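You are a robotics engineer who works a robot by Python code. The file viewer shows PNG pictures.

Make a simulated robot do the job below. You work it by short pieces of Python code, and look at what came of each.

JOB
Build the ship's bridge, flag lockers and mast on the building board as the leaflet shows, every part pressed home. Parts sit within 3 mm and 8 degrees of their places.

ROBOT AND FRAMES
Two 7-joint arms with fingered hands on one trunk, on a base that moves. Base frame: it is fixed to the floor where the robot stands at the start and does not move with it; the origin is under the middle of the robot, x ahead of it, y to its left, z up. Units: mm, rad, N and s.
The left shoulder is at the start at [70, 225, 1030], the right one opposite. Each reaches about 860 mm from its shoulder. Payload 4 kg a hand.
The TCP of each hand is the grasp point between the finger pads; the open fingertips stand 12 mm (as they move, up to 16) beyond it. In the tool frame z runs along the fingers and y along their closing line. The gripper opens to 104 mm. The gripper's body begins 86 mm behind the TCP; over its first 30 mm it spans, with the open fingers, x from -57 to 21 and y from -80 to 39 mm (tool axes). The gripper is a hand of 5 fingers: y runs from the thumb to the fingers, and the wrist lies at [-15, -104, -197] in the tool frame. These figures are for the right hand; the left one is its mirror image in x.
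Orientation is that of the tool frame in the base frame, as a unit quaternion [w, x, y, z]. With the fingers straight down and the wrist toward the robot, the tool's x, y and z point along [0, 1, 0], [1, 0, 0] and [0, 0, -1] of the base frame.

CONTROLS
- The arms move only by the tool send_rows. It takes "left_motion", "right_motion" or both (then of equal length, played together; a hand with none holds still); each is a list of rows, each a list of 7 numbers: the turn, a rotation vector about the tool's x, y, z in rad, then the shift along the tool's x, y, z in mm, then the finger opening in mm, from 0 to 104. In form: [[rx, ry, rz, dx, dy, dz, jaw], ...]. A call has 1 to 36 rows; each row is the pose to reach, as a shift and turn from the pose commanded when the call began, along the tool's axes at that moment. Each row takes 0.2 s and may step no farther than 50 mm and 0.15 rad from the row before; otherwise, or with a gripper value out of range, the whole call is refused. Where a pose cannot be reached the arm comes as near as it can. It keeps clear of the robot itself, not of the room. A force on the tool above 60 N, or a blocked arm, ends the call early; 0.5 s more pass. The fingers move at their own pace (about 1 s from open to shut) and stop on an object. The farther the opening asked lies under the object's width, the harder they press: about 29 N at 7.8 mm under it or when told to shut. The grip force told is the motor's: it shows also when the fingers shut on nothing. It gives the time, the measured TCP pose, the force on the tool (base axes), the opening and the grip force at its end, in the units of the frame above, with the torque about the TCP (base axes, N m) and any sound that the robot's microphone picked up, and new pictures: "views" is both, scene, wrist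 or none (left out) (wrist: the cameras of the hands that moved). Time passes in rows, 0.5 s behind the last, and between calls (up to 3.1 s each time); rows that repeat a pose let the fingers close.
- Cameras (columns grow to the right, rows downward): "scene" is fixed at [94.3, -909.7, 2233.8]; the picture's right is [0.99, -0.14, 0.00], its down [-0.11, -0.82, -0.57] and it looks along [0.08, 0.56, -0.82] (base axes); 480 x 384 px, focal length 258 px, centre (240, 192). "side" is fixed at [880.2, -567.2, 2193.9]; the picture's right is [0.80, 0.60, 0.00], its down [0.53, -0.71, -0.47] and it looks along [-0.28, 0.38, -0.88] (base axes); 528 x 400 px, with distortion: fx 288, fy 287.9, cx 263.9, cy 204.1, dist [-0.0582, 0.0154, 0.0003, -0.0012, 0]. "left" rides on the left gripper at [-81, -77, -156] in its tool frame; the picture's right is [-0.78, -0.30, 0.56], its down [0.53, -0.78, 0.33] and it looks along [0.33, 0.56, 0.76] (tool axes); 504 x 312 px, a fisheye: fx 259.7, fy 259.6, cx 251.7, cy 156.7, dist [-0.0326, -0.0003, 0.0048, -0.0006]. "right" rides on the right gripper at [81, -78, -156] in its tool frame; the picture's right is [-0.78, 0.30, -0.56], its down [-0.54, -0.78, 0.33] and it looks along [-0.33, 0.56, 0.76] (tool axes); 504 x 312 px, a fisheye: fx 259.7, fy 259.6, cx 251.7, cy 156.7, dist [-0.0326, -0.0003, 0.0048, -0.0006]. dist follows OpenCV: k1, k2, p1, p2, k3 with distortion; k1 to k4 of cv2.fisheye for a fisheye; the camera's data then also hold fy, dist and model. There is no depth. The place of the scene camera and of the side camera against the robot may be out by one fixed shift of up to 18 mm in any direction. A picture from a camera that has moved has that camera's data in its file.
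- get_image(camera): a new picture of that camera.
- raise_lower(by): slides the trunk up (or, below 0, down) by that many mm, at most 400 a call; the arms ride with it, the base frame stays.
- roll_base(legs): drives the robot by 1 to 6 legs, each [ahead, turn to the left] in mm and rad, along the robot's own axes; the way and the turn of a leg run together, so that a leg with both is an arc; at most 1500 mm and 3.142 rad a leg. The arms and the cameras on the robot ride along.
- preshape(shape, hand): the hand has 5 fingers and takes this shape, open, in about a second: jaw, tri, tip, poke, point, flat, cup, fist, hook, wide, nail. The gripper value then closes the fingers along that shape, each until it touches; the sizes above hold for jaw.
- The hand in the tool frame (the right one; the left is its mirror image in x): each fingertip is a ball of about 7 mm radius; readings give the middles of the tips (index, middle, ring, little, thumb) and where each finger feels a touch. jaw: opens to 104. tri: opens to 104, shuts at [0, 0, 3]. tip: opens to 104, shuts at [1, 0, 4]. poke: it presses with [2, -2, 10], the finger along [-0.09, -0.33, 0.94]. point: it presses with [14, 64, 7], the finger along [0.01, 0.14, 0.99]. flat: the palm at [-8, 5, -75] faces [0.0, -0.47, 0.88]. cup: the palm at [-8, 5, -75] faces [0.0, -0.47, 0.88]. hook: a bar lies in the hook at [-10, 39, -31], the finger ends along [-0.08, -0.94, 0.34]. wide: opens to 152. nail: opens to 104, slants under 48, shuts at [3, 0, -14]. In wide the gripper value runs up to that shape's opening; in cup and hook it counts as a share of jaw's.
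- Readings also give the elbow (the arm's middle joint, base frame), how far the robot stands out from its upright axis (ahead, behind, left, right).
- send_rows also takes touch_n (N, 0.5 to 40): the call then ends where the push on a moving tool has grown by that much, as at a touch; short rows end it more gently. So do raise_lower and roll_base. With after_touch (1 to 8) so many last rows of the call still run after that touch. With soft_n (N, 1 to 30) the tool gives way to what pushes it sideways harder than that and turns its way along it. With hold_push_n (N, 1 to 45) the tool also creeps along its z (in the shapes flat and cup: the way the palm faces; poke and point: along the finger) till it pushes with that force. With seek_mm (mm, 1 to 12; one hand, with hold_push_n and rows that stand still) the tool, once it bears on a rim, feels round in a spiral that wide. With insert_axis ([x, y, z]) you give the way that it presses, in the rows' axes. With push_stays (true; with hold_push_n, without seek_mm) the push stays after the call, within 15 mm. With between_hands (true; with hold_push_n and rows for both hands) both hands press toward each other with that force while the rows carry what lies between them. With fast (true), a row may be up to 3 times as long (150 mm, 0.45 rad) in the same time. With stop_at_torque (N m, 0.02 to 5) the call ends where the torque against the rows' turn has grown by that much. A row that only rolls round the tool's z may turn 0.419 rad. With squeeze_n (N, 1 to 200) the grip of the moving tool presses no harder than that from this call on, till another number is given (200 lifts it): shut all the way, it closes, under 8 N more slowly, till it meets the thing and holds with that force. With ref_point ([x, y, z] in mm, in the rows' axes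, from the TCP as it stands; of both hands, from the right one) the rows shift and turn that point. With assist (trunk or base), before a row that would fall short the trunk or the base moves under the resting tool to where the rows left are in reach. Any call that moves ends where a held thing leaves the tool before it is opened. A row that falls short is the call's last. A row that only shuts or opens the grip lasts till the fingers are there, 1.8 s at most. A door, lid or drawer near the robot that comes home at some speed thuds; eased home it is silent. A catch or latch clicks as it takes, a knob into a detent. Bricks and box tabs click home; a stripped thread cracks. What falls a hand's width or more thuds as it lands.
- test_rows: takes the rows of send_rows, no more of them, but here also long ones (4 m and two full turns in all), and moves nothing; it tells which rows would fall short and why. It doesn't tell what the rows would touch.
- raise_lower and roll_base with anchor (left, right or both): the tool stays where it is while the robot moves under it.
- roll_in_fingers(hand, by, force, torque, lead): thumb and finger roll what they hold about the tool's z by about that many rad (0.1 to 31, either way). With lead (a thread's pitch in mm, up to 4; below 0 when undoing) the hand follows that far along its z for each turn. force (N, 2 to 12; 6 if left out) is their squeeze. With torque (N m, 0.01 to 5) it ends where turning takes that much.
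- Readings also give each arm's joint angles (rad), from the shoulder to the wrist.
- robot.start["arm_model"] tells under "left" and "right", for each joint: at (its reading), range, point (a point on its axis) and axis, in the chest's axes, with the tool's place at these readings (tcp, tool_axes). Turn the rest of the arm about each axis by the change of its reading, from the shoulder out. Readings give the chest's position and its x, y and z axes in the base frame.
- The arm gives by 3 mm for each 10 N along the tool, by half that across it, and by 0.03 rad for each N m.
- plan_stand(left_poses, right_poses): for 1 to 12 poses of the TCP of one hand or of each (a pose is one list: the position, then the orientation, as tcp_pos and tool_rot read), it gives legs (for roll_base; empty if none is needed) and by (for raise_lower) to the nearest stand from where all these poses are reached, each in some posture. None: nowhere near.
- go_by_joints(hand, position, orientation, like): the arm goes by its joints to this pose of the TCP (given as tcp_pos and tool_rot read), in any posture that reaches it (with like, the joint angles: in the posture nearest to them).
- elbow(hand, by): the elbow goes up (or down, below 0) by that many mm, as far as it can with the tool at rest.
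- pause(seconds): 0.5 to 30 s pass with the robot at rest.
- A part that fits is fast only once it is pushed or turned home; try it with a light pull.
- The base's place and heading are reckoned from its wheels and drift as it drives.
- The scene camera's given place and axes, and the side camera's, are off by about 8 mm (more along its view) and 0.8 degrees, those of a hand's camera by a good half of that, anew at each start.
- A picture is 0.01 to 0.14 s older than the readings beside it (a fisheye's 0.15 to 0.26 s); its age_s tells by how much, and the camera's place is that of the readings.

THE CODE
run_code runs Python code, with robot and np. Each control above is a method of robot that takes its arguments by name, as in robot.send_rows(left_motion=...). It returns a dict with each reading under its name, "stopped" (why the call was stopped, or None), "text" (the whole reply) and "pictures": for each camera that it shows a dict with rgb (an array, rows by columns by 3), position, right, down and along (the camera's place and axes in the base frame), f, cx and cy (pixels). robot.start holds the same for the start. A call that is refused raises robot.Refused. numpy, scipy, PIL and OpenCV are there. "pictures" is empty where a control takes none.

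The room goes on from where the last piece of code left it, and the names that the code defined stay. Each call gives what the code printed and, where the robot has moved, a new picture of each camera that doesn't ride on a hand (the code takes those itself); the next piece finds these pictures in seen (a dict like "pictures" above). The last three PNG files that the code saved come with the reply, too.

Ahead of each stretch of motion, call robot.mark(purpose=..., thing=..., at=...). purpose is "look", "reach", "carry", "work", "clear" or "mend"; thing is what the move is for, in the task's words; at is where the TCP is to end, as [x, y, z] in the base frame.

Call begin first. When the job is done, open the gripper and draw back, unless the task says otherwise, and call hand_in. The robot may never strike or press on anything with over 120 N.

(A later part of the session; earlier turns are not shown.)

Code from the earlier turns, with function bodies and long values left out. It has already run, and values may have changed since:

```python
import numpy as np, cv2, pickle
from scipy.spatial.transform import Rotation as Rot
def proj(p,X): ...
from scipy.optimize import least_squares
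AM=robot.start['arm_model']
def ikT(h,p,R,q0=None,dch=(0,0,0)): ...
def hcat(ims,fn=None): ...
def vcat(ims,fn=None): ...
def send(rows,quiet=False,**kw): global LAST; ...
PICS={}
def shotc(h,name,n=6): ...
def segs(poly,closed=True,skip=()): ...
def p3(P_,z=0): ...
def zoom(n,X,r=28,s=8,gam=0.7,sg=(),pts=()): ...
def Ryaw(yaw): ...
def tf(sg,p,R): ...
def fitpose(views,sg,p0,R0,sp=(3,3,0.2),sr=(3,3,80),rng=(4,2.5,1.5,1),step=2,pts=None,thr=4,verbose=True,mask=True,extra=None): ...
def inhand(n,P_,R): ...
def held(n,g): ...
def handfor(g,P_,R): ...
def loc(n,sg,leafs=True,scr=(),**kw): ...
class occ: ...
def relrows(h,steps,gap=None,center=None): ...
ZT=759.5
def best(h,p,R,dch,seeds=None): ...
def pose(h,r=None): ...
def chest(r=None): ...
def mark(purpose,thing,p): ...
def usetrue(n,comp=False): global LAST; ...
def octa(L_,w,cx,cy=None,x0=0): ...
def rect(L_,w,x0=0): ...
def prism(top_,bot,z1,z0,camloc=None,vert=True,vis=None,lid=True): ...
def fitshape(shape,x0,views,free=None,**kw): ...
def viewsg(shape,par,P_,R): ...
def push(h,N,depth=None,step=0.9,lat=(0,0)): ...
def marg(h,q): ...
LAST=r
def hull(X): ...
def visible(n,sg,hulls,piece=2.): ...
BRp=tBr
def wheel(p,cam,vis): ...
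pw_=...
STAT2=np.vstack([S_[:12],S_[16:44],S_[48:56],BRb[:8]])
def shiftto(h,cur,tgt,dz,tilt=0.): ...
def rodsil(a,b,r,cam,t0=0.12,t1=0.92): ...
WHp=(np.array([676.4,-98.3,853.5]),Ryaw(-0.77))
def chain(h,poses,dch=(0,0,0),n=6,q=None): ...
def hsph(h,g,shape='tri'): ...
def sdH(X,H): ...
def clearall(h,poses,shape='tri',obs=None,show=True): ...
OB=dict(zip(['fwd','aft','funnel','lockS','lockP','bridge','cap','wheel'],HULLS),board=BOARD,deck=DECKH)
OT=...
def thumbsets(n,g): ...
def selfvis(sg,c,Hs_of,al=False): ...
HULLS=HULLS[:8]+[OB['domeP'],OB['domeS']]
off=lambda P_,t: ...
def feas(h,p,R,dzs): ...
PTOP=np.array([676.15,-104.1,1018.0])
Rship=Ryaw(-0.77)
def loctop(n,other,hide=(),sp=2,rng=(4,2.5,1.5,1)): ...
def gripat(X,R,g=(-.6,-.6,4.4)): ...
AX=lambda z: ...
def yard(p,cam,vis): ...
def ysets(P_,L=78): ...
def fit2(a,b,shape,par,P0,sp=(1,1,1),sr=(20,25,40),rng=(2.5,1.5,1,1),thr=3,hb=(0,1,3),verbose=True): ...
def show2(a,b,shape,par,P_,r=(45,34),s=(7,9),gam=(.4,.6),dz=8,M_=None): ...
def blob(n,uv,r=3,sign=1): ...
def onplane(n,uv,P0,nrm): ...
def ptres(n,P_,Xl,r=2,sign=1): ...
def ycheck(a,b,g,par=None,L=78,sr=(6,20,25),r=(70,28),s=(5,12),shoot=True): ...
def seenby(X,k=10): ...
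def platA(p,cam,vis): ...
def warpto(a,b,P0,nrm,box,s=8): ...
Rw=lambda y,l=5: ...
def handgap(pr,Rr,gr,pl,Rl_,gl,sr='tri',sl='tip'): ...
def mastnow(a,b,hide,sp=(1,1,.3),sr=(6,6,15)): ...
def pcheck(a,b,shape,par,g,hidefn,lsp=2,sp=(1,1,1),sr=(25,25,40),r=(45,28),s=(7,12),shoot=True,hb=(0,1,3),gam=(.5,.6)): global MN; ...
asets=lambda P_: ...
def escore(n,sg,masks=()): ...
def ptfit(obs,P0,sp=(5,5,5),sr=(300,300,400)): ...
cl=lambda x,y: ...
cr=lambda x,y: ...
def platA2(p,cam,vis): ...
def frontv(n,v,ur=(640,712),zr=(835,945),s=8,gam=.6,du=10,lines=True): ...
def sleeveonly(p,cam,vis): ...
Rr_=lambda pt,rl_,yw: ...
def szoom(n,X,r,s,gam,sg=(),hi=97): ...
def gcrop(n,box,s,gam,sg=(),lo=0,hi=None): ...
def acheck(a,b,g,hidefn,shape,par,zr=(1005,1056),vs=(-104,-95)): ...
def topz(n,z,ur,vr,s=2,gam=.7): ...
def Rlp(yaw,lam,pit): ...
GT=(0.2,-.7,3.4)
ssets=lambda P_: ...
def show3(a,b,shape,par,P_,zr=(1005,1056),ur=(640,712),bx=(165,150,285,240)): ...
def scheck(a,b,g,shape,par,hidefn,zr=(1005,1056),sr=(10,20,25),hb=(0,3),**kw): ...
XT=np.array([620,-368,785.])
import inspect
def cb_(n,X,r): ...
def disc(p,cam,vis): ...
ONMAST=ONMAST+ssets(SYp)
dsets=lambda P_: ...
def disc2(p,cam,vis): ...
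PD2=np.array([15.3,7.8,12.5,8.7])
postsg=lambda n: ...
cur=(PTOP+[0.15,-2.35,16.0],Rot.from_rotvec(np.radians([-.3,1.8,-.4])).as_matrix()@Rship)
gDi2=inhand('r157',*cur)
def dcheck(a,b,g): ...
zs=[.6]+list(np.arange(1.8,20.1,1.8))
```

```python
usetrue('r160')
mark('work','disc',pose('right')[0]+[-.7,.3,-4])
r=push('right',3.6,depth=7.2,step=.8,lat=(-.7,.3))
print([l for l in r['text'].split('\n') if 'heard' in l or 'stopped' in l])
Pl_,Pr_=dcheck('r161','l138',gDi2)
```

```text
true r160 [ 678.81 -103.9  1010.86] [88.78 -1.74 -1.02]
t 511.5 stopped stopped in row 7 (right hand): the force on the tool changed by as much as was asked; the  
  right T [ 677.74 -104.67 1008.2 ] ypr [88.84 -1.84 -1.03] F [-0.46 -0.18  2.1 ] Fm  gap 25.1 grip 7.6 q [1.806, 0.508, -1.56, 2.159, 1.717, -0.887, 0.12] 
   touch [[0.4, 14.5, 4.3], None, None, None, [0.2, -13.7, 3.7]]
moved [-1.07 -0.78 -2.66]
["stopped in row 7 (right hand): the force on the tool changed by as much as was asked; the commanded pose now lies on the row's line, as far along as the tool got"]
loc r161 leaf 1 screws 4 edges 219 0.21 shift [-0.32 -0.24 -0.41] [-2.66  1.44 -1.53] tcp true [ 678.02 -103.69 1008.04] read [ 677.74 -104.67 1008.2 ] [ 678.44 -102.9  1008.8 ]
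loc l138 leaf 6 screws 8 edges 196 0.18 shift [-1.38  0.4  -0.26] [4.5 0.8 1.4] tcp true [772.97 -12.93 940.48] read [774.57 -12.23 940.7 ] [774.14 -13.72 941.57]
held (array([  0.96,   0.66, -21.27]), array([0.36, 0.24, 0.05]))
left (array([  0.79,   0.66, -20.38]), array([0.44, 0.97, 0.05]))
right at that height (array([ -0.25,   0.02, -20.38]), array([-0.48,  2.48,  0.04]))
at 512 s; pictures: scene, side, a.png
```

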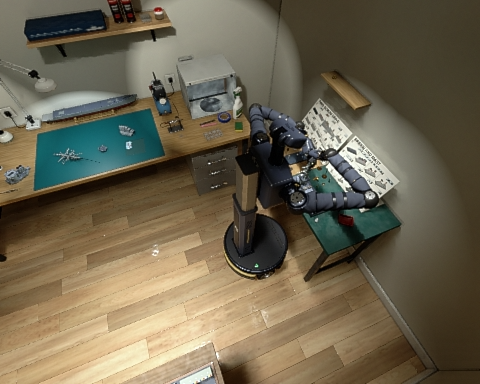

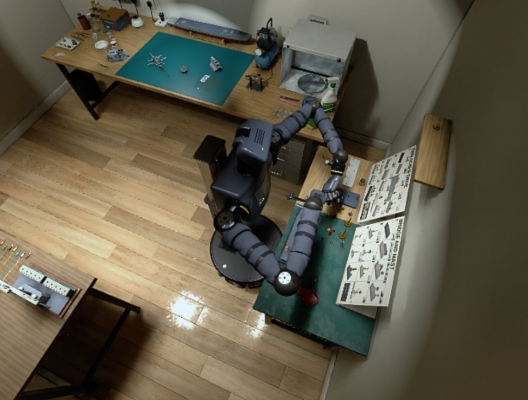

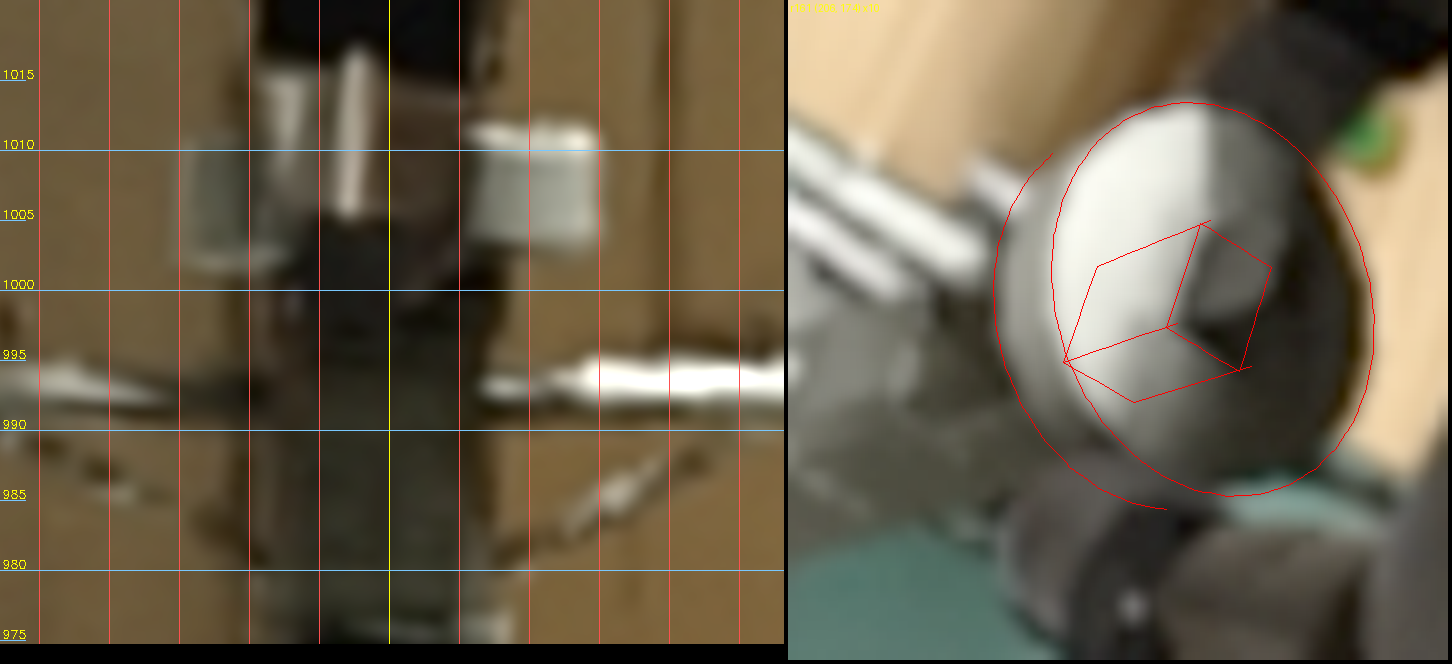

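```python
mark('clear','disc',pose('right')[0])
r=send({'right_motion':[[0,0,0,0,0,0,46]]*2})
shotc('left','l139',4); shotc('right','r162',3)
loc('l139',visible('l139',STAT2,HULLS),True,sp=2,rng=(3,2,1.5,1))
vcat([hcat([frontv(n,-104,(646,706),(895,1025),s=7,lines=True) for n in('l138','l139')]+[zoom('r162',AX(1005),r=45,s=10,gam=.6)])],'b.png')
print(seenby(XT,30))
vcat([hcat([zoom(n,[620,-368,778],r=30,s=7,gam=.7) for n in ['r34','r4','l20','r19']]),hcat([zoom(n,[620,-368,778],r=24,s=9,gam=.7) for n in ['r21','r14','r154','r3']])],'a.png')
```

```text
t 513.3 stopped  
  right T [ 677.61 -105.16 1008.3 ] ypr [88.84 -1.84 -1.03] F [0.38 0.62 0.6 ] Fm [ 0.18 -0.13  0.45] gap 45.1 grip 0.1 q [1.805, 0.511, -1.56, 2.162, 1.716, -0.887, 0.119] 
   touch None
loc l139 leaf 6 screws 7 edges 174 0.18 shift [-1.5   0.39 -0.33] [3.94 0.6  1.4 ] tcp true [772.99 -12.9  940.54] read [774.69 -12.16 940.8 ] [774.26 -13.65 941.59]
[('r34', np.float64(1.65), [592, -408, 934]), ('r35', np.float64(1.65), [592, -408, 935]), ('r33', np.float64(1.56), [592, -412, 943]), ('r4', np.float64(1.47), [548, -412, 940]), ('l20', np.float64(1.36), [595, -347, 973]), ('l19', np.float64(1.34), [595, -348, 976]), ('l18', np.float64(1.29), [596, -346, 985]), ('r32', np.float64(1.26), [588, -405, 986]), ('r3', np.float64(1.21), [550, -410, 985]), ('r19', np.float64(0.99), [793, -350, 983]), ('r20', np.float64(0.99), [805, -347, 971]), ('r21', np.float64(0.99), [805, -347, 971]), ('r14', np.float64(0.96), [552, -177, 966]), ('r15', np.float64(0.96), [551, -177, 966]), ('r13', np.float64(0.94), [551, -179, 976]), ('r41', np.float64(0.88), [650, -498, 1049]), ('r42', np.float64(0.88), [650, -498, 1048]), ('r43', np.float64(0.88), [650, -498, 1048]), ('r44', np.float64(0.88), [649, -498, 1048]), ('r45', np.float64(0.88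), [650, -498, 1048]), ('r46', np.float64(0.88), [650, -498, 1048]), ('r47', np.float64(0.88), [650, -498, 1048]), ('r48', np.float64(0.88), [650, -498, 1048]), ('r49', np.float64(0.88), [650, -498, 1048]), ('r50', np.float64(0.88), [650, -498, 1049]), ('r51', np.float64(0.88), [651, -498, 1048]), ('r52', np.float64(0.88), [651, -498, 1048]), ('r53', np.float64(0.88), [650, -498, 1048]), ('r22', np.float64(0.82), [694, -604, 983]), ('r2', np.float64(0.78), [586, -489, 1095])]
at 513 s; pictures: scene, side, b.png, a.png
```

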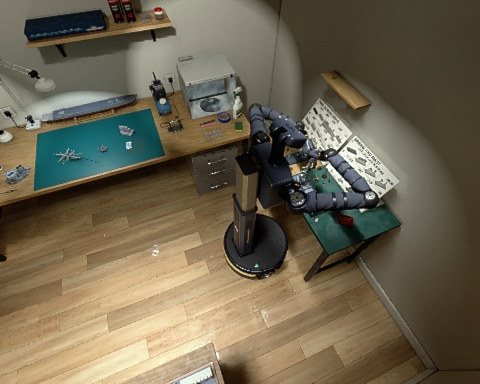

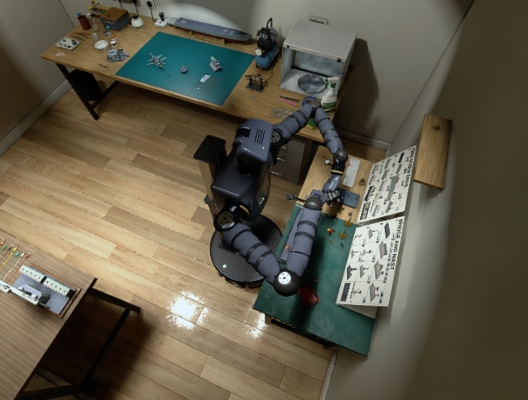

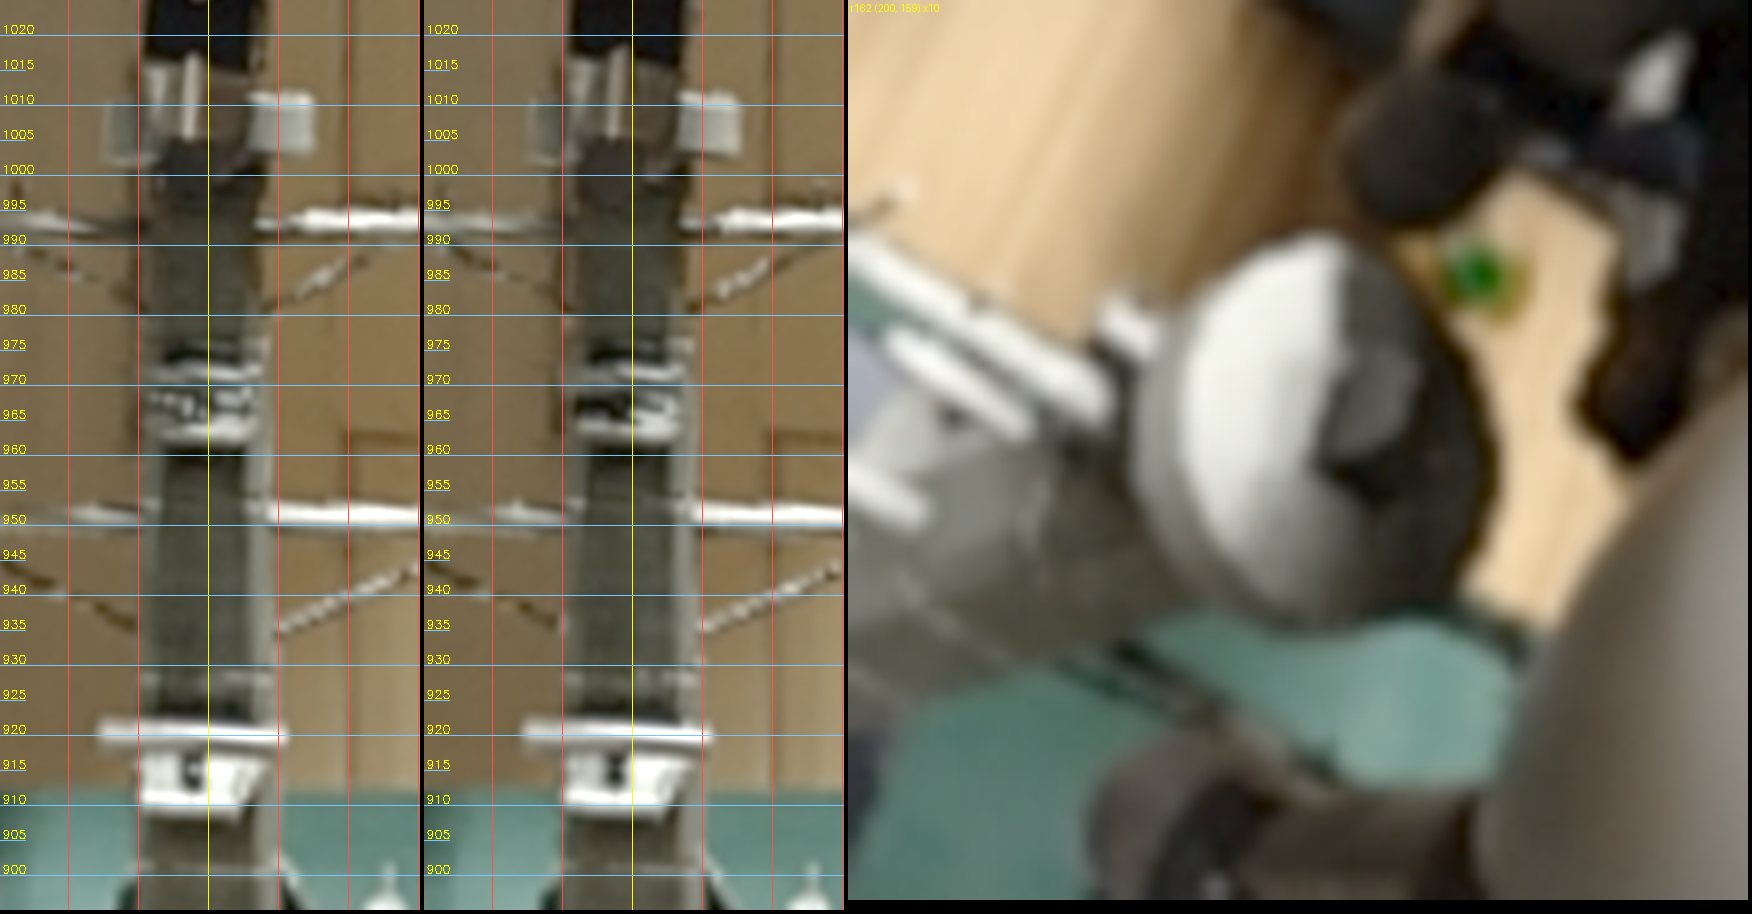

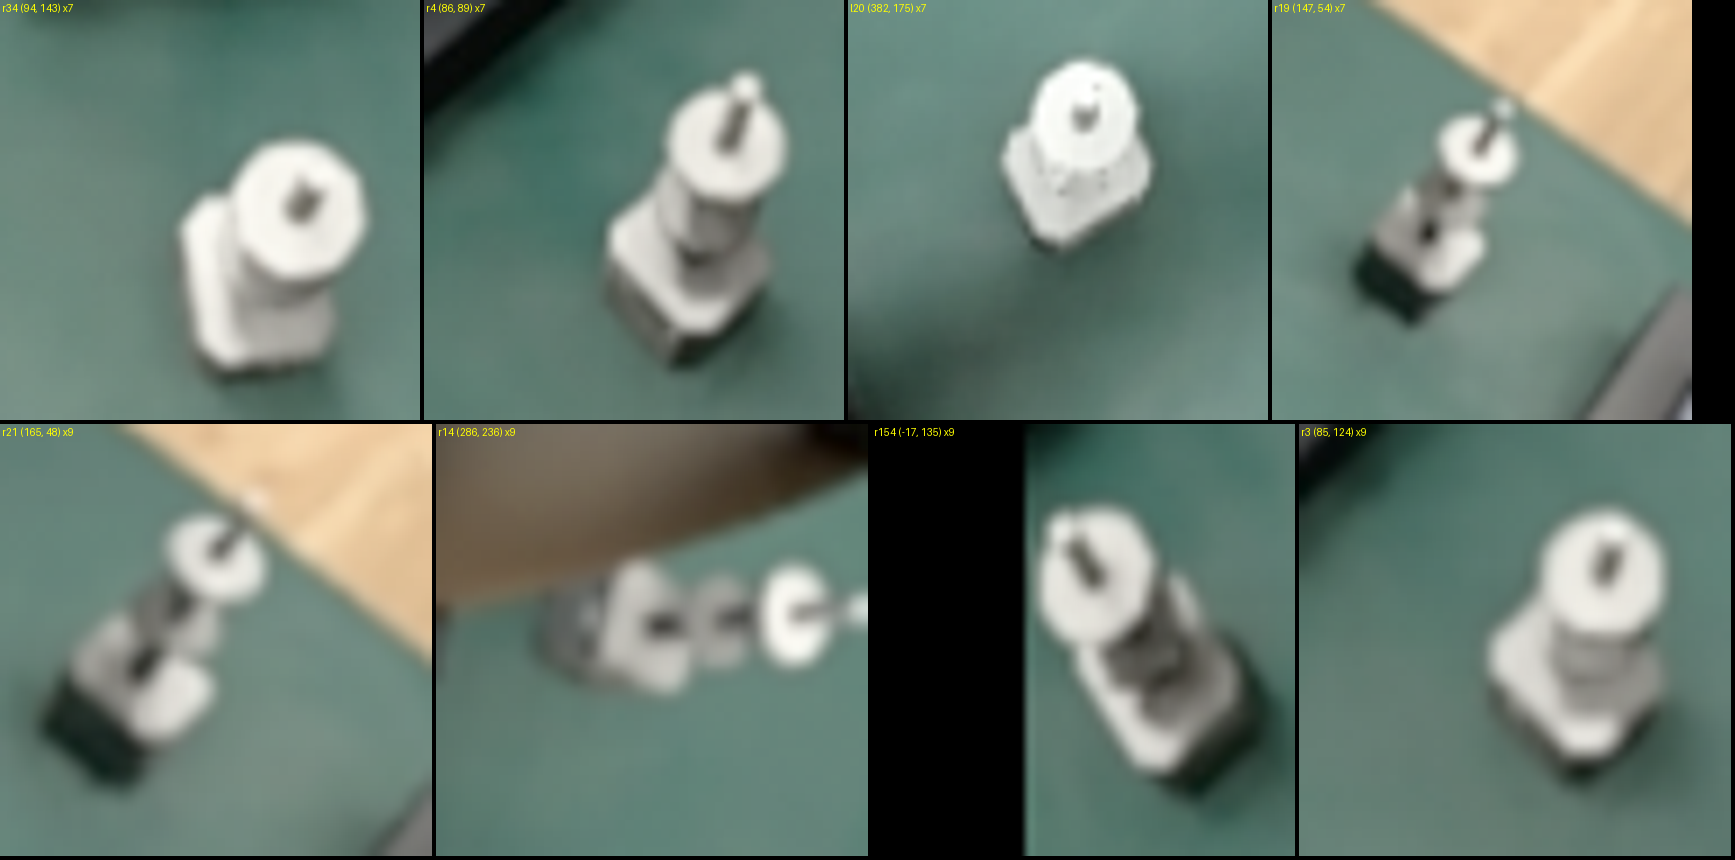

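```python
def pxof(n,X,r,s,xy,off_=(0,0)):
    uv=proj(PICS[n],np.array(X,float)); return np.array([int(uv[0]-r),int(uv[1]-r)])+(np.array(xy,float)-off_)/s
Xc=[620,-368,778]
tipo_={'r4':pxof('r4',Xc,30,7,(745,87),(424,0)),'r19':pxof('r19',Xc,30,7,(1503,107),(1272,0)),'r21':pxof('r21',Xc,24,9,(254,499),(0,424)),'r14':pxof('r14',Xc,24,9,(858,608),(436,424)),'r154':pxof('r154',Xc,24,9,(1063,528),(872,424))}
d2o_={'r34':pxof('r34',Xc,30,7,(298,210)),'r4':pxof('r4',Xc,30,7,(727,145),(424,0)),'l20':pxof('l20',Xc,30,7,(1084,115),(848,0)),'r19':pxof('r19',Xc,30,7,(1479,151),(1272,0)),'r21':pxof('r21',Xc,24,9,(217,560),(0,424)),'r14':pxof('r14',Xc,24,9,(795,615),(436,424)),'r154':pxof('r154',Xc,24,9,(1096,576),(872,424)),'r3':pxof('r3',Xc,24,9,(1603,571),(1299,424))}
def tri_(o):
    s=least_squares(lambda X:np.concatenate([proj(PICS[n],X)-uv for n,uv in o.items()]),np.array([620,-368,790.])); print(s.x,dict(zip(o,s.fun.reshape(-1,2).round(1).tolist()))); return s.x
Xtip=tri_(tipo_); Xd2=tri_(d2o_)
vcat([hcat([topz(n,771.5,(603,637),(-385,-351),s=12) for n in ['r34','r4','l20','r3']]),hcat([topz(n,771.5,(603,637),(-385,-351),s=12) for n in ['r19','r14','r154','r33']])],'a.png')
```

```text
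[ 624.47 -372.8   803.42] {'r4': [-0.0, 0.1], 'r19': [0.4, 0.2], 'r21': [0.2, 0.3], 'r14': [0.5, 0.0], 'r154': [0.3, 0.2]}
[ 624.48 -372.92  793.54] {'r34': [0.2, -0.2], 'r4': [0.0, -0.2], 'l20': [-0.5, 0.3], 'r19': [0.1, -0.1], 'r21': [0.0, -0.3], 'r14': [-0.0, 0.0], 'r154': [0.2, 0.3], 'r3': [0.3, 0.7]}
at 513 s; pictures: a.png
```

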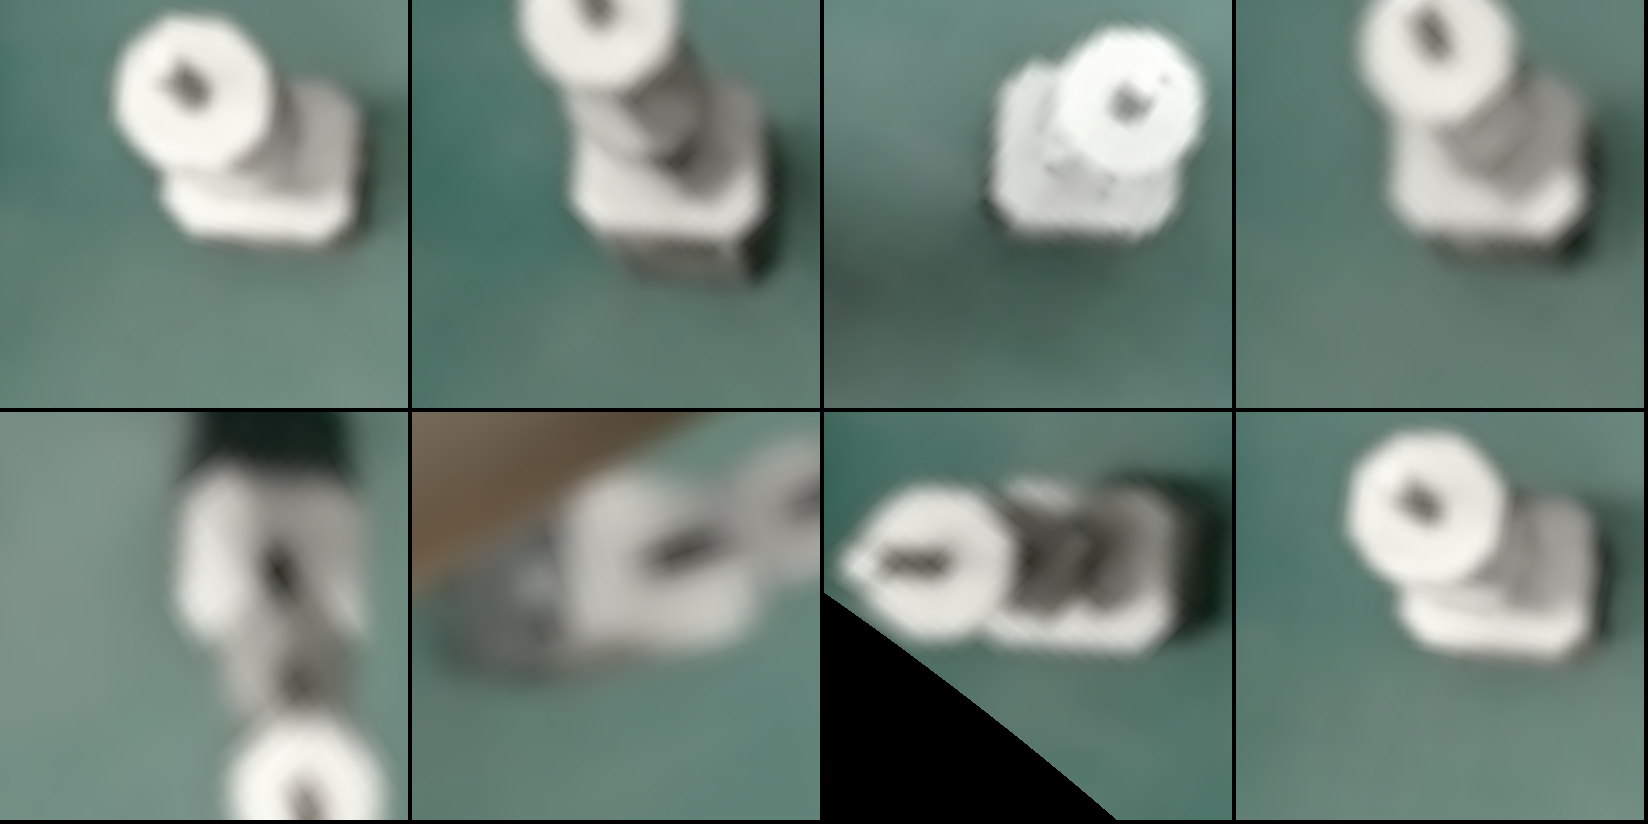

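```python
def topm(p,cam,vis):
    H,Lt,wt,ct,Lb,wb,z1,r1,z2,r2,zt,rp=p[:12]
    if vis is None:
        c=np.array(cam,float); v0=prism(octa(Lt,wt,ct),octa(Lb,wb,ct),H,0,c)[1]; keep=None
    else: c,v0,keep=vis
    above=c[2]>H
    sg=list(prism(octa(Lt,wt,ct),octa(Lb,wb,ct),H,0,None,vis=v0,lid=above)[0])
    if not above:
        T_=p3(octa(Lt,wt,ct),H); sg+=[(T_[i],T_[(i+1)%8]) for i in range(8) if v0[i]]
    nb=len(sg); ring=lambda r,z,n=12:[np.array([r*np.cos(a),r*np.sin(a),z]) for a in np.arange(n)*2*np.pi/n]
    if c[2]>z2+20: sg+=segs(ring(r2,z2))
    else:
        for za,zb in((H,z1-1.5),(z1+.5,z2-1.5),(z2+.5,zt)): sg+=rodsil((0,0,za),(0,0,zb),rp,c,t0=.15,t1=.85)
    sg=np.array(sg)
    if keep is None:
        Hs=[hull(ring(r2+.6,z2)+ring(r2+.6,z2-1.5)),hull(ring(r1+.6,z1)+ring(r1+.6,z1-1.5)),hull(ring(rp+.6,H)+ring(rp+.6,zt+1))]
        keep=selfvis(sg,c,lambda i:Hs if i<nb else Hs[2:] if c[2]>z2+20 else [],False)
    return [(sg[i,0]+t0*(sg[i,1]-sg[i,0]),sg[i,0]+t1*(sg[i,1]-sg[i,0])) for i,t0,t1 in keep],(c,v0,keep)
x0t=np.array([624.5,-372.9,759.5,-2.5,12,15.8,14,2.2,15.8,14,23.5,4.7,34,5.3,44,1.2])
vw_=['r34','r33','r4','l20','r3','r19','r21','r154']
xtm,mtm=fitshape(topm,x0t,vw_,free=[0,1,3,4,5,6,7,8,9,12,13],mask=False,step=1.2,rng=(1.5,1,1))
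vcat([hcat([zoom(n,[624.5,-372.9,778],r=24,s=9,gam=.7,sg=mtm(xtm,n)) for n in v_]) for v_ in(vw_[:4],vw_[4:])],'a.png')
```

```text
fit [ 624.34 -372.98  759.5    -3.66   11.47   15.37   13.3     2.3    15.21   13.39   23.5     4.7    34.2     5.64   44.      1.2 ] n [102, 90, 103, 74, 73, 66, 78, 69] med [0.17, 0.18, 0.14, 0.29, 0.38, 0.19, 0.16, 0.24]
at 513 s; pictures: a.png
```

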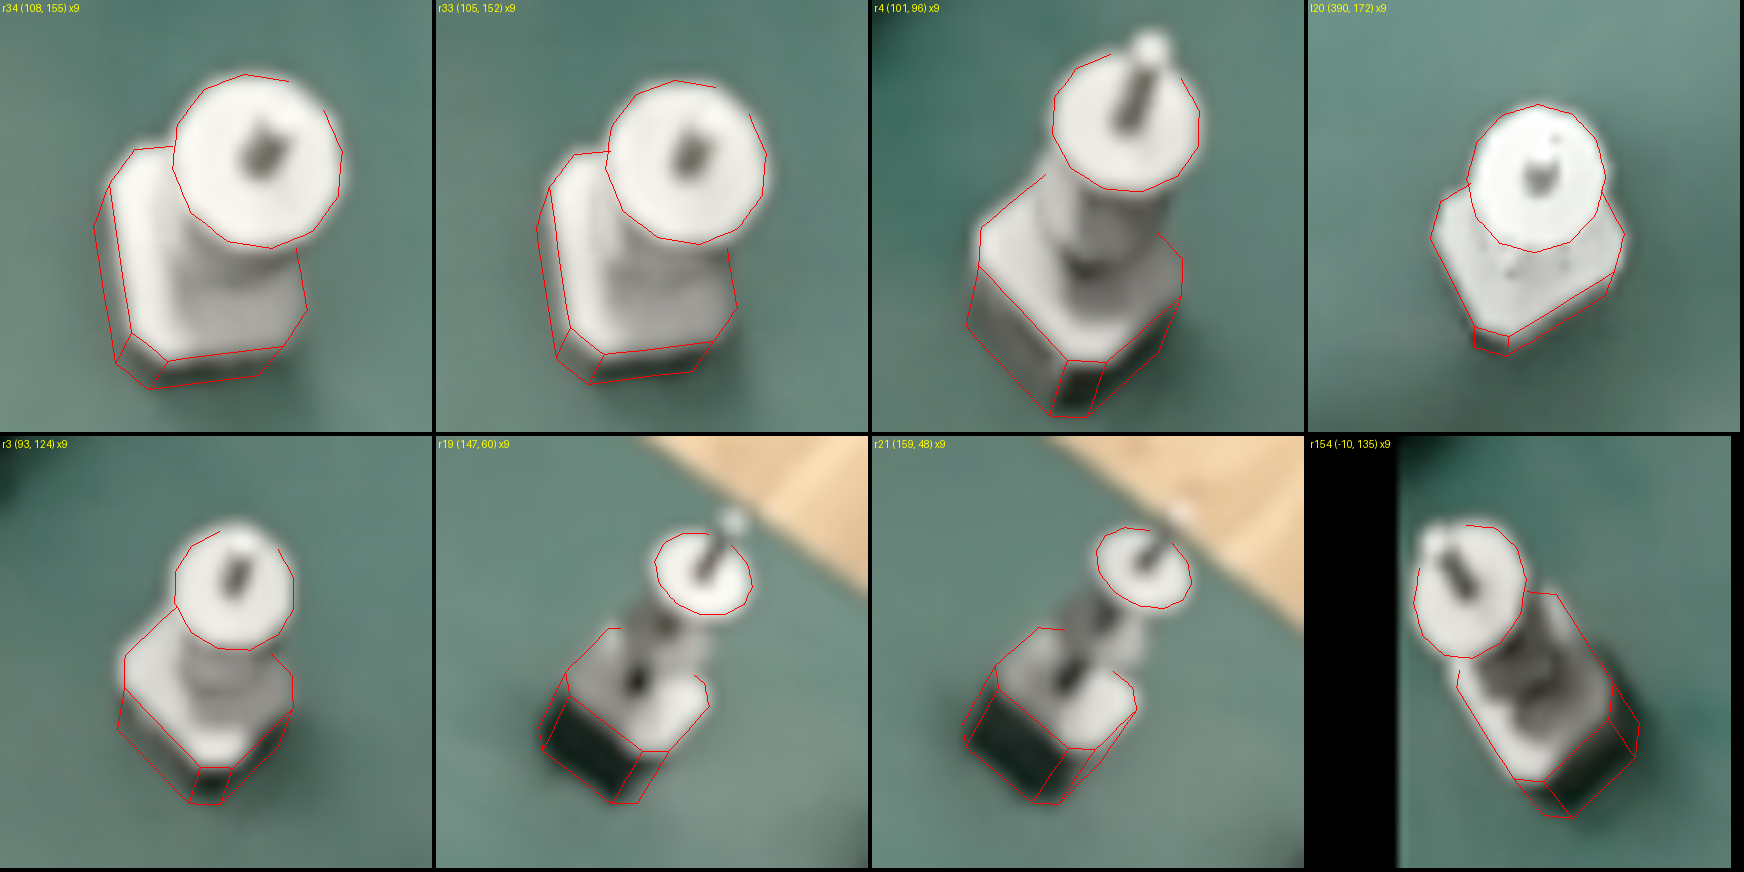

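```python
PTM=xtm[4:].copy(); TM0=(np.array([624.34,-372.98,759.5]),Ryaw(-3.66))
ring=lambda r,z,n=12:[np.array([r*np.cos(a),r*np.sin(a),z]) for a in np.arange(n)*2*np.pi/n]
tsets=lambda P_:[P_[0]+np.array(s_)@P_[1].T for s_ in (ring(5.8,34.3)+ring(5.8,32.5),ring(5,23.5)+ring(5,22),ring(1.8,11)+ring(1.8,45),np.vstack([p3(rect(15.4,13.4),0),p3(rect(15.4,13.4),11.5)]))]
DIp=(AX(997),Rship); OB['disc']=hull(dsets(DIp)[0]); ONMAST=ONMAST+dsets(DIp)
for lam in (-15,-20,-25,-30,-35):
    R_=Rlp(-3.66,lam,1); p_=gripat(TM0[0]+[0,0,8.6],R_,(0.3,-.2,3.6))
    ob={k:hull(s_) for k,s_ in zip(['d2','d1','pole'],tsets(TM0))}
    o=[]
    for g in(13,32):
        S2=hsph('right',g,'tip'); X=p_+S2[:,:3]@R_.T
        o.append({k:round(float((sdH(X,H)-S2[:,3]).min()),1) for k,H in ob.items()}); m_=S2[:,2]<-12
    o2=clearall('right',[(p_,R_,32)],'tip',obs=OB|OT,show=False)
    print(lam,o,'rest-table',round(float((X[m_,2]-S2[m_,3]).min()-ZT)),'ship',round(float(min((sdH(X,H)-S2[:,3]).min() for H in OB.values()))),feas('right',p_,R_,[0]),'| post',feas('right',gripat(AX(1018.6),R_,GT),R_,[0]),feas('right',gripat(AX(1045),R_,GT),R_,[0]))
```

```text
-15 [{'d2': 7.0, 'd1': 4.2, 'pole': 4.1}, {'d2': 7.0, 'd1': 8.1, 'pole': 10.9}] rest-table 18 ship 18     x   | post  4:0.16  4:0.19
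-20 [{'d2': 7.5, 'd1': 4.2, 'pole': 4.1}, {'d2': 9.0, 'd1': 9.7, 'pole': 12.8}] rest-table 17 ship 18     x   | post  4:0.11  4:0.14
-25 [{'d2': 7.7, 'd1': 4.3, 'pole': 4.1}, {'d2': 11.0, 'd1': 10.2, 'pole': 13.3}] rest-table 17 ship 18     x   | post  4:0.06  4:0.09
-30 [{'d2': 8.0, 'd1': 4.3, 'pole': 4.1}, {'d2': 12.7, 'd1': 10.2, 'pole': 13.3}] rest-table 16 ship 18  4:0.04 | post  4:0.02  4:0.04
-35 [{'d2': 8.2, 'd1': 4.3, 'pole': 4.1}, {'d2': 12.8, 'd1': 10.2, 'pole': 13.3}] rest-table 14 ship 18  4:0.08 | post     x       x
at 513 s; pictures: none, as the robot has not moved
```

```python
for yaw in (-3.66,86.34):
  for lam in (-12,-18,-24):
    R_=Rlp(yaw,lam,1); p_=gripat(TM0[0]+[0,0,8.6],R_,(0.3,-.2,3.6))
    ob={k:hull(s_) for k,s_ in zip(['d2','d1','pole'],tsets(TM0))}
    S2=hsph('right',32,'tip'); X=p_+S2[:,:3]@R_.T; m_=S2[:,2]<-12
    print(yaw,lam,'ship',round(float(min((sdH(X,H)-S2[:,3]).min() for H in OB.values()))),feas('right',p_,R_,[0,60,120,200]),'|',feas('right',p_+[0,0,130],R_,[0,60,120,200]),'| post',feas('right',gripat(AX(1018.6),R_,GT),R_,[0,60,120,200]))
print(AM['right'] if 'right' in AM else AM.keys())
```

```text
-3.66 -12 ship 18     x    4:0.08  4:0.27  4:0.55 |     x       x       x    4:0.11 | post  4:0.19  4:0.15  4:0.16  4:0.24
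-3.66 -18 ship 18     x    4:0.11  4:0.31  4:0.59 |     x       x       x    4:0.15 | post  4:0.13  4:0.10  4:0.11  4:0.20
-3.66 -24 ship 18     x    4:0.16  4:0.35  4:0.64 |     x       x       x    4:0.19 | post  4:0.07  4:0.04  4:0.06  4:0.16
86.34 -12 ship -7  4:0.36  4:0.49  4:0.64  4:0.90 |  4:0.20  4:0.25  4:0.34  4:0.51 | post  4:0.49  4:0.46  4:0.47  4:0.53
86.34 -18 ship -7  4:0.43  4:0.56  4:0.72  4:0.98 |  4:0.27  4:0.33  4:0.42  4:0.59 | post  4:0.55  4:0.53  4:0.54  4:0.61
86.34 -24 ship -7  4:0.51  4:0.64  4:0.80  6:0.99 |  4:0.34  4:0.40  4:0.49  4:0.67 | post  4:0.61  4:0.59  4:0.61  4:0.68
{'at': [0.96552, 0.62308, -0.56095, 2.13, 0.76061, -1.96576, 0.82065], 'range': [[-1.15192, 2.96706], [-0.40143, 2.56563], [-2.56563, 2.56563], [0.03491, 2.51327], [-2.86234, 2.86234], [-2.00713, 2.00713], [-3.00197, 3.00197]], 'point': [[69.8, -155.0, 0.1], [69.8, -225.0, 0.1], [135.9, -282.8, -45.7], [305.0, -408.9, -142.0], [350.9, -347.2, -76.3], [407.9, -204.8, 68.3], [441.0, -204.7, 24.4]], 'axis': [[0.0, -1.0, 0.0], [-0.5688, 0.0, -0.8224], [0.6679, -0.5835, -0.462], [-0.1037, -0.6877, 0.7186], [0.2704, 0.6758, 0.6857], [0.5847, -0.6811, 0.4407], [0.602, 0.0001, -0.7985]], 'slides': [False, False, False, False, False, False, False], 'tcp': [512.4, -189.8, -129.0], 'tool_axes': [[-0.0007, 1.0, -0.0004], [1.0, 0.0007, 0.0002], [0.0002, -0.0004, -1.0]]}
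at 513 s; pictures: none, as the robot has not moved
```

```python
for lam,g in ((-12,26),(-18,26),(-18,20)):
    R_=Rlp(86.34,lam,1); p_=gripat(TM0[0]+[0,0,8.6],R_,(0.3,-.2,3.6)); S2=hsph('right',g,'tip'); X=p_+S2[:,:3]@R_.T
    print(lam,g,sorted([(round(float((sdH(X,H)-S2[:,3]).min())),k,S2[(sdH(X,H)-S2[:,3]).argmin(),:3].round().tolist()) for k,H in OB.items()])[:3])
def feas2(h,p,R,dchs):
    o=[]
    for d in dchs:
        q,e,er,el,m=best(h,p,R,d,seeds=[LAST[h+'_joint angles'],[1,.4,-1.5,1.3,1.4,-1,-.7],[.9,.1,-1.5,1.9,.2,-1.7,1.5],[.5,.4,-1.2,2,0,-1.2,.5]])
        o.append('  x  ' if e+300*er>1 else '%d:%.2f'%marg(h,q))
    return ' '.join('%7s'%s for s in o)
R_=Rlp(-3.66,-18,1); p_=gripat(TM0[0]+[0,0,8.6],R_,(0.3,-.2,3.6)); ds=[(-40,0,0),(-70,0,0),(-100,0,0),(-70,0,60),(0,60,0),(-70,60,0)]
print(feas2('right',p_,R_,ds),'|',feas2('right',p_+[0,0,130],R_,ds),'|',feas2('right',gripat(AX(1018.6),R_,GT),R_,ds))
print('left',feas2('left',*pose('left'),[(0,0,0)]+ds))
vcat([hcat([topz(n,770,(580,720),(-440,-300),s=5) for n in ['r4','r154','l20']])],'a.png')
print(chest())
```

```text
-12 26 [(-6, 'board', [3.0, 27.0, -5.0]), (-5, 'deck', [6.0, 35.0, -17.0]), (11, 'aft', [-10.0, 41.0, -65.0])]
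-18 26 [(-6, 'board', [3.0, 27.0, -5.0]), (-5, 'deck', [6.0, 35.0, -17.0]), (10, 'aft', [-10.0, 41.0, -65.0])]
-18 20 [(-4, 'board', [3.0, 25.0, -5.0]), (-4, 'deck', [8.0, 37.0, -25.0]), (10, 'aft', [-10.0, 41.0, -65.0])]
 4:0.02  4:0.09  4:0.16  4:0.24  4:0.02  4:0.16 |     x       x       x       x       x       x   |  4:0.22  4:0.29  4:0.38  4:0.27     x    4:0.17
left  4:0.36  4:0.50  4:0.62  4:0.74  4:0.66  4:0.32  4:0.59
(array([ 332.34, -155.08, 1130.3 ]), array([[ 1.  ,  0.01,  0.  ],
       [-0.01,  1.  ,  0.  ],
       [-0.  , -0.  ,  1.  ]]))
at 513 s; pictures: none, as the robot has not moved
```

```python
print('left',feas('left',*pose('left'),[0,100,150,200,250]))
RT=Rlp(-3.66,-18,1); pTg=gripat(TM0[0]+[0,0,8.6],RT,(0.3,-.2,3.6))
RTp=Rlp(-.77,-18,1); pTp=gripat(AX(1041),RTp,GT); pTs=gripat(AX(1018),RTp,GT)
p0,R0=pose('right')
W1=(np.array([735,-290,985.]),Rlp(35,-10,1))
print(chain('right',[(p0,R0),(p0+[0,0,45],R0),(np.array([690,-170,1050.]),Rlp(75,-3,1)),W1]))
for dz in (160,200,240):
    q=chain('right',[(p0,R0),(p0+[0,0,45],R0),(np.array([690,-170,1050.]),Rlp(75,-3,1)),W1])[-1][2]
    for t in np.linspace(0,dz,6)[1:]: q=ikT('right',*W1,q,(0,0,t))[0]
    print(dz)
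    for o in chain('right',[W1,(np.array([650,-375,880.]),Rlp(5,-16,1)),(pTg+[0,0,55],RT),(pTg,RT),(pTg+[0,0,60],RT),(np.array([680,-365,900.]),RT),(np.array([740,-260,1000.]),RTp),(pTp+[10,-50,14],RTp),(pTp,RTp),(pTs,RTp)],dch=(0,0,dz),q=q): print('  ',o)
```

```text
left  4:0.36  4:0.45  4:0.54  4:0.65  4:0.78
[(0.0, (4, 0.36), array([ 1.67,  0.47, -1.27,  2.11,  1.73, -1.15,  0.13]), array([ 700., -516., 1167.])), (0.0, (4, 0.3), array([ 1.67,  0.69, -1.26,  2.21,  1.74, -1.17,  0.27]), array([ 663., -579., 1162.])), (0.0, (4, 0.14), array([ 1.43,  1.13, -1.24,  2.37,  1.4 , -1.13,  0.72]), array([ 555., -672., 1115.]))]
160
   (0.0, (4, 0.13), array([-0.  ,  1.33, -0.93,  2.36, -0.  , -0.7 ,  1.51]), array([ 409., -697., 1195.]))
   (0.0, (4, 0.16), array([-0.18,  1.21, -0.94,  2.26, -0.32, -0.74,  1.78]), array([ 386., -683., 1158.]))
   (0.0, (4, 0.29), array([-0.24,  1.07, -0.89,  2.07, -0.4 , -0.63,  1.75]), array([ 368., -662., 1119.]))
   (0.0, (4, 0.24), array([-0.17,  1.22, -0.94,  2.27, -0.32, -0.75,  1.78]), array([ 387., -685., 1161.]))
   (0.0, (4, 0.13), array([-0.  ,  1.23, -0.81,  2.39,  0.09, -0.87,  1.52]), array([ 410., -687., 1166.]))
   (0.0, (4, 0.06), array([ 0.82,  0.92, -1.23,  2.43,  0.45, -1.33,  1.54]), array([ 558., -634., 1149.]))
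   (0.0, (4, 0.0), array([ 1.46,  0.47, -1.71,  2.5 ,  0.64, -1.61,  2.15]), array([ 700., -514., 1255.]))
   (0.0, (4, 0.03), array([ 1.46,  0.26, -1.76,  2.4 ,  0.63, -1.66,  2.26]), array([ 721., -448., 1251.]))
   (0.0, (4, 0.12), array([ 1.31,  0.28, -1.74,  2.38,  0.5 , -1.7 ,  2.17]), array([ 710., -456., 1203.]))
200
   (0.0, (4, 0.22), array([-0.05,  1.24, -0.94,  2.25, -0.08, -0.65,  1.51]), array([ 403., -687., 1206.]))
   (0.0, (4, 0.29), array([-0.22,  1.11, -0.91,  2.12, -0.38, -0.66,  1.76]), array([ 374., -668., 1170.]))
   (0.0, (4, 0.42), array([-0.28,  0.95, -0.83,  1.92, -0.44, -0.54,  1.71]), array([ 353., -641., 1132.]))
   (0.0, (4, 0.37), array([-0.22,  1.12, -0.91,  2.14, -0.37, -0.67,  1.76]), array([ 375., -670., 1173.]))
   (0.0, (4, 0.24), array([-0.05,  1.15, -0.83,  2.28,  0.01, -0.8 ,  1.52]), array([ 403., -676., 1182.]))
   (0.0, (4, 0.14), array([ 0.57,  0.88, -1.1 ,  2.37,  0.32, -1.28,  1.44]), array([ 527., -624., 1146.]))
   (0.0, (4, 0.05), array([ 1.18,  0.5 , -1.64,  2.46,  0.42, -1.66,  1.99]), array([ 675., -523., 1214.]))
   (0.0, (4, 0.07), array([ 1.17,  0.3 , -1.7 ,  2.36,  0.4 , -1.72,  2.07]), array([ 694., -462., 1202.]))
   (0.0, (4, 0.16), array([ 0.84,  0.33, -1.51,  2.32,  0.18, -1.75,  1.79]), array([ 637., -470., 1118.]))
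240
   (0.0, (4, 0.33), array([-0.09,  1.14, -0.93,  2.12, -0.14, -0.59,  1.49]), array([ 396., -674., 1218.]))
   (0.0, (4, 0.41), array([-0.27,  1.  , -0.86,  1.98, -0.42, -0.58,  1.73]), array([ 359., -649., 1182.]))
   (0.0, (4, 0.57), array([-0.33,  0.82, -0.74,  1.77, -0.46, -0.43,  1.63]), array([ 336., -613., 1144.]))
   (0.0, (4, 0.51), array([-0.26,  1.01, -0.86,  2.  , -0.42, -0.59,  1.74]), array([ 361., -652., 1185.]))
   (0.0, (4, 0.36), array([-0.09,  1.07, -0.84,  2.16, -0.06, -0.73,  1.51]), array([ 395., -663., 1199.]))
   (0.0, (4, 0.23), array([ 0.35,  0.81, -0.97,  2.29,  0.22, -1.21,  1.32]), array([ 491., -609., 1149.]))
   (0.0, (4, 0.11), array([ 0.71,  0.51, -1.37,  2.41,  0.16, -1.67,  1.64]), array([ 596., -525., 1146.]))
   (0.0, (4, 0.12), array([ 0.08,  0.09, -0.95,  2.29, -0.27, -1.65,  0.99]), array([ 439., -394., 1042.]))
   (0.0, (4, 0.22), array([ 0.07,  0.13, -0.97,  2.25, -0.27, -1.57,  1.03]), array([ 433., -409., 1043.]))
at 513 s; pictures: none, as the robot has not moved
```

```python
from scipy.spatial import HalfspaceIntersection
def hverts(H):
    from scipy.optimize import linprog
    r_=linprog([0,0,0,-1],A_ub=np.c_[H[:,:3],np.ones(len(H))],b_ub=-H[:,3],bounds=[(None,None)]*4); return HalfspaceIntersection(H,r_.x[:3]).intersections
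for k,H in OB.items():
    V_=hverts(H); print(k,V_.min(0).round(),V_.max(0).round())
print(pw_,WHp,BRp); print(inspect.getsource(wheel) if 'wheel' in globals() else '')
vcat([hcat([frontv('l139',-70,(606,746),(790,930),s=6,lines=False),frontv('l133',-70,(606,746),(790,930),s=6,lines=False)])],'a.png')
```

```text
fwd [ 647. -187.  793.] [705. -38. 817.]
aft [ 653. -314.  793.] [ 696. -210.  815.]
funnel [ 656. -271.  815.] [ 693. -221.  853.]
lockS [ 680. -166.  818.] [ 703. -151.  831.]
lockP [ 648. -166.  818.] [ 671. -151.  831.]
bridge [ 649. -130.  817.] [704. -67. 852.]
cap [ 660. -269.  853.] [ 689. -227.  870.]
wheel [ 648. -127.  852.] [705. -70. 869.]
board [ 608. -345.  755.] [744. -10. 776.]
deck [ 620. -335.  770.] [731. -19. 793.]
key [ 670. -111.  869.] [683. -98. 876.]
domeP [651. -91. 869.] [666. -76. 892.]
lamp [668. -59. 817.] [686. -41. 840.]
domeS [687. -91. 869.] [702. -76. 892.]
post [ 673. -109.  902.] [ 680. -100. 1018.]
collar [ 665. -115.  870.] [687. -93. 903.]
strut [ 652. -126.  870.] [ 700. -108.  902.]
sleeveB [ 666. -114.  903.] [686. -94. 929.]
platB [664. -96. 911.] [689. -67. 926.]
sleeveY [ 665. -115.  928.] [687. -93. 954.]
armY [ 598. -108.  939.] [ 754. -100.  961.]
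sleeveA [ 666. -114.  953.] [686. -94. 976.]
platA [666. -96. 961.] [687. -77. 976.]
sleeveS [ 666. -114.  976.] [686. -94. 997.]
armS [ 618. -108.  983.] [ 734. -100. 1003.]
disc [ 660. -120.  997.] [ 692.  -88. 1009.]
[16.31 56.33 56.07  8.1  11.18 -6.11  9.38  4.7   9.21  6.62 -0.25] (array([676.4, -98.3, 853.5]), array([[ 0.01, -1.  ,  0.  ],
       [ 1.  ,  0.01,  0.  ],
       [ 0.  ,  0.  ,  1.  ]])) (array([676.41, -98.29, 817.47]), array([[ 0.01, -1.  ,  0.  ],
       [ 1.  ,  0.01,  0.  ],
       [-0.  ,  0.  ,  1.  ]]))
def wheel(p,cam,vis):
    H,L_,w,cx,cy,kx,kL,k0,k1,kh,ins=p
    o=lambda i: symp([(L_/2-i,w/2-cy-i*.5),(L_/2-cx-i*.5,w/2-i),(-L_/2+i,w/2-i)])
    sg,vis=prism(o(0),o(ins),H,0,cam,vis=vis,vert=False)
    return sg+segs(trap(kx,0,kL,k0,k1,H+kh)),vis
at 513 s; pictures: a.png
```

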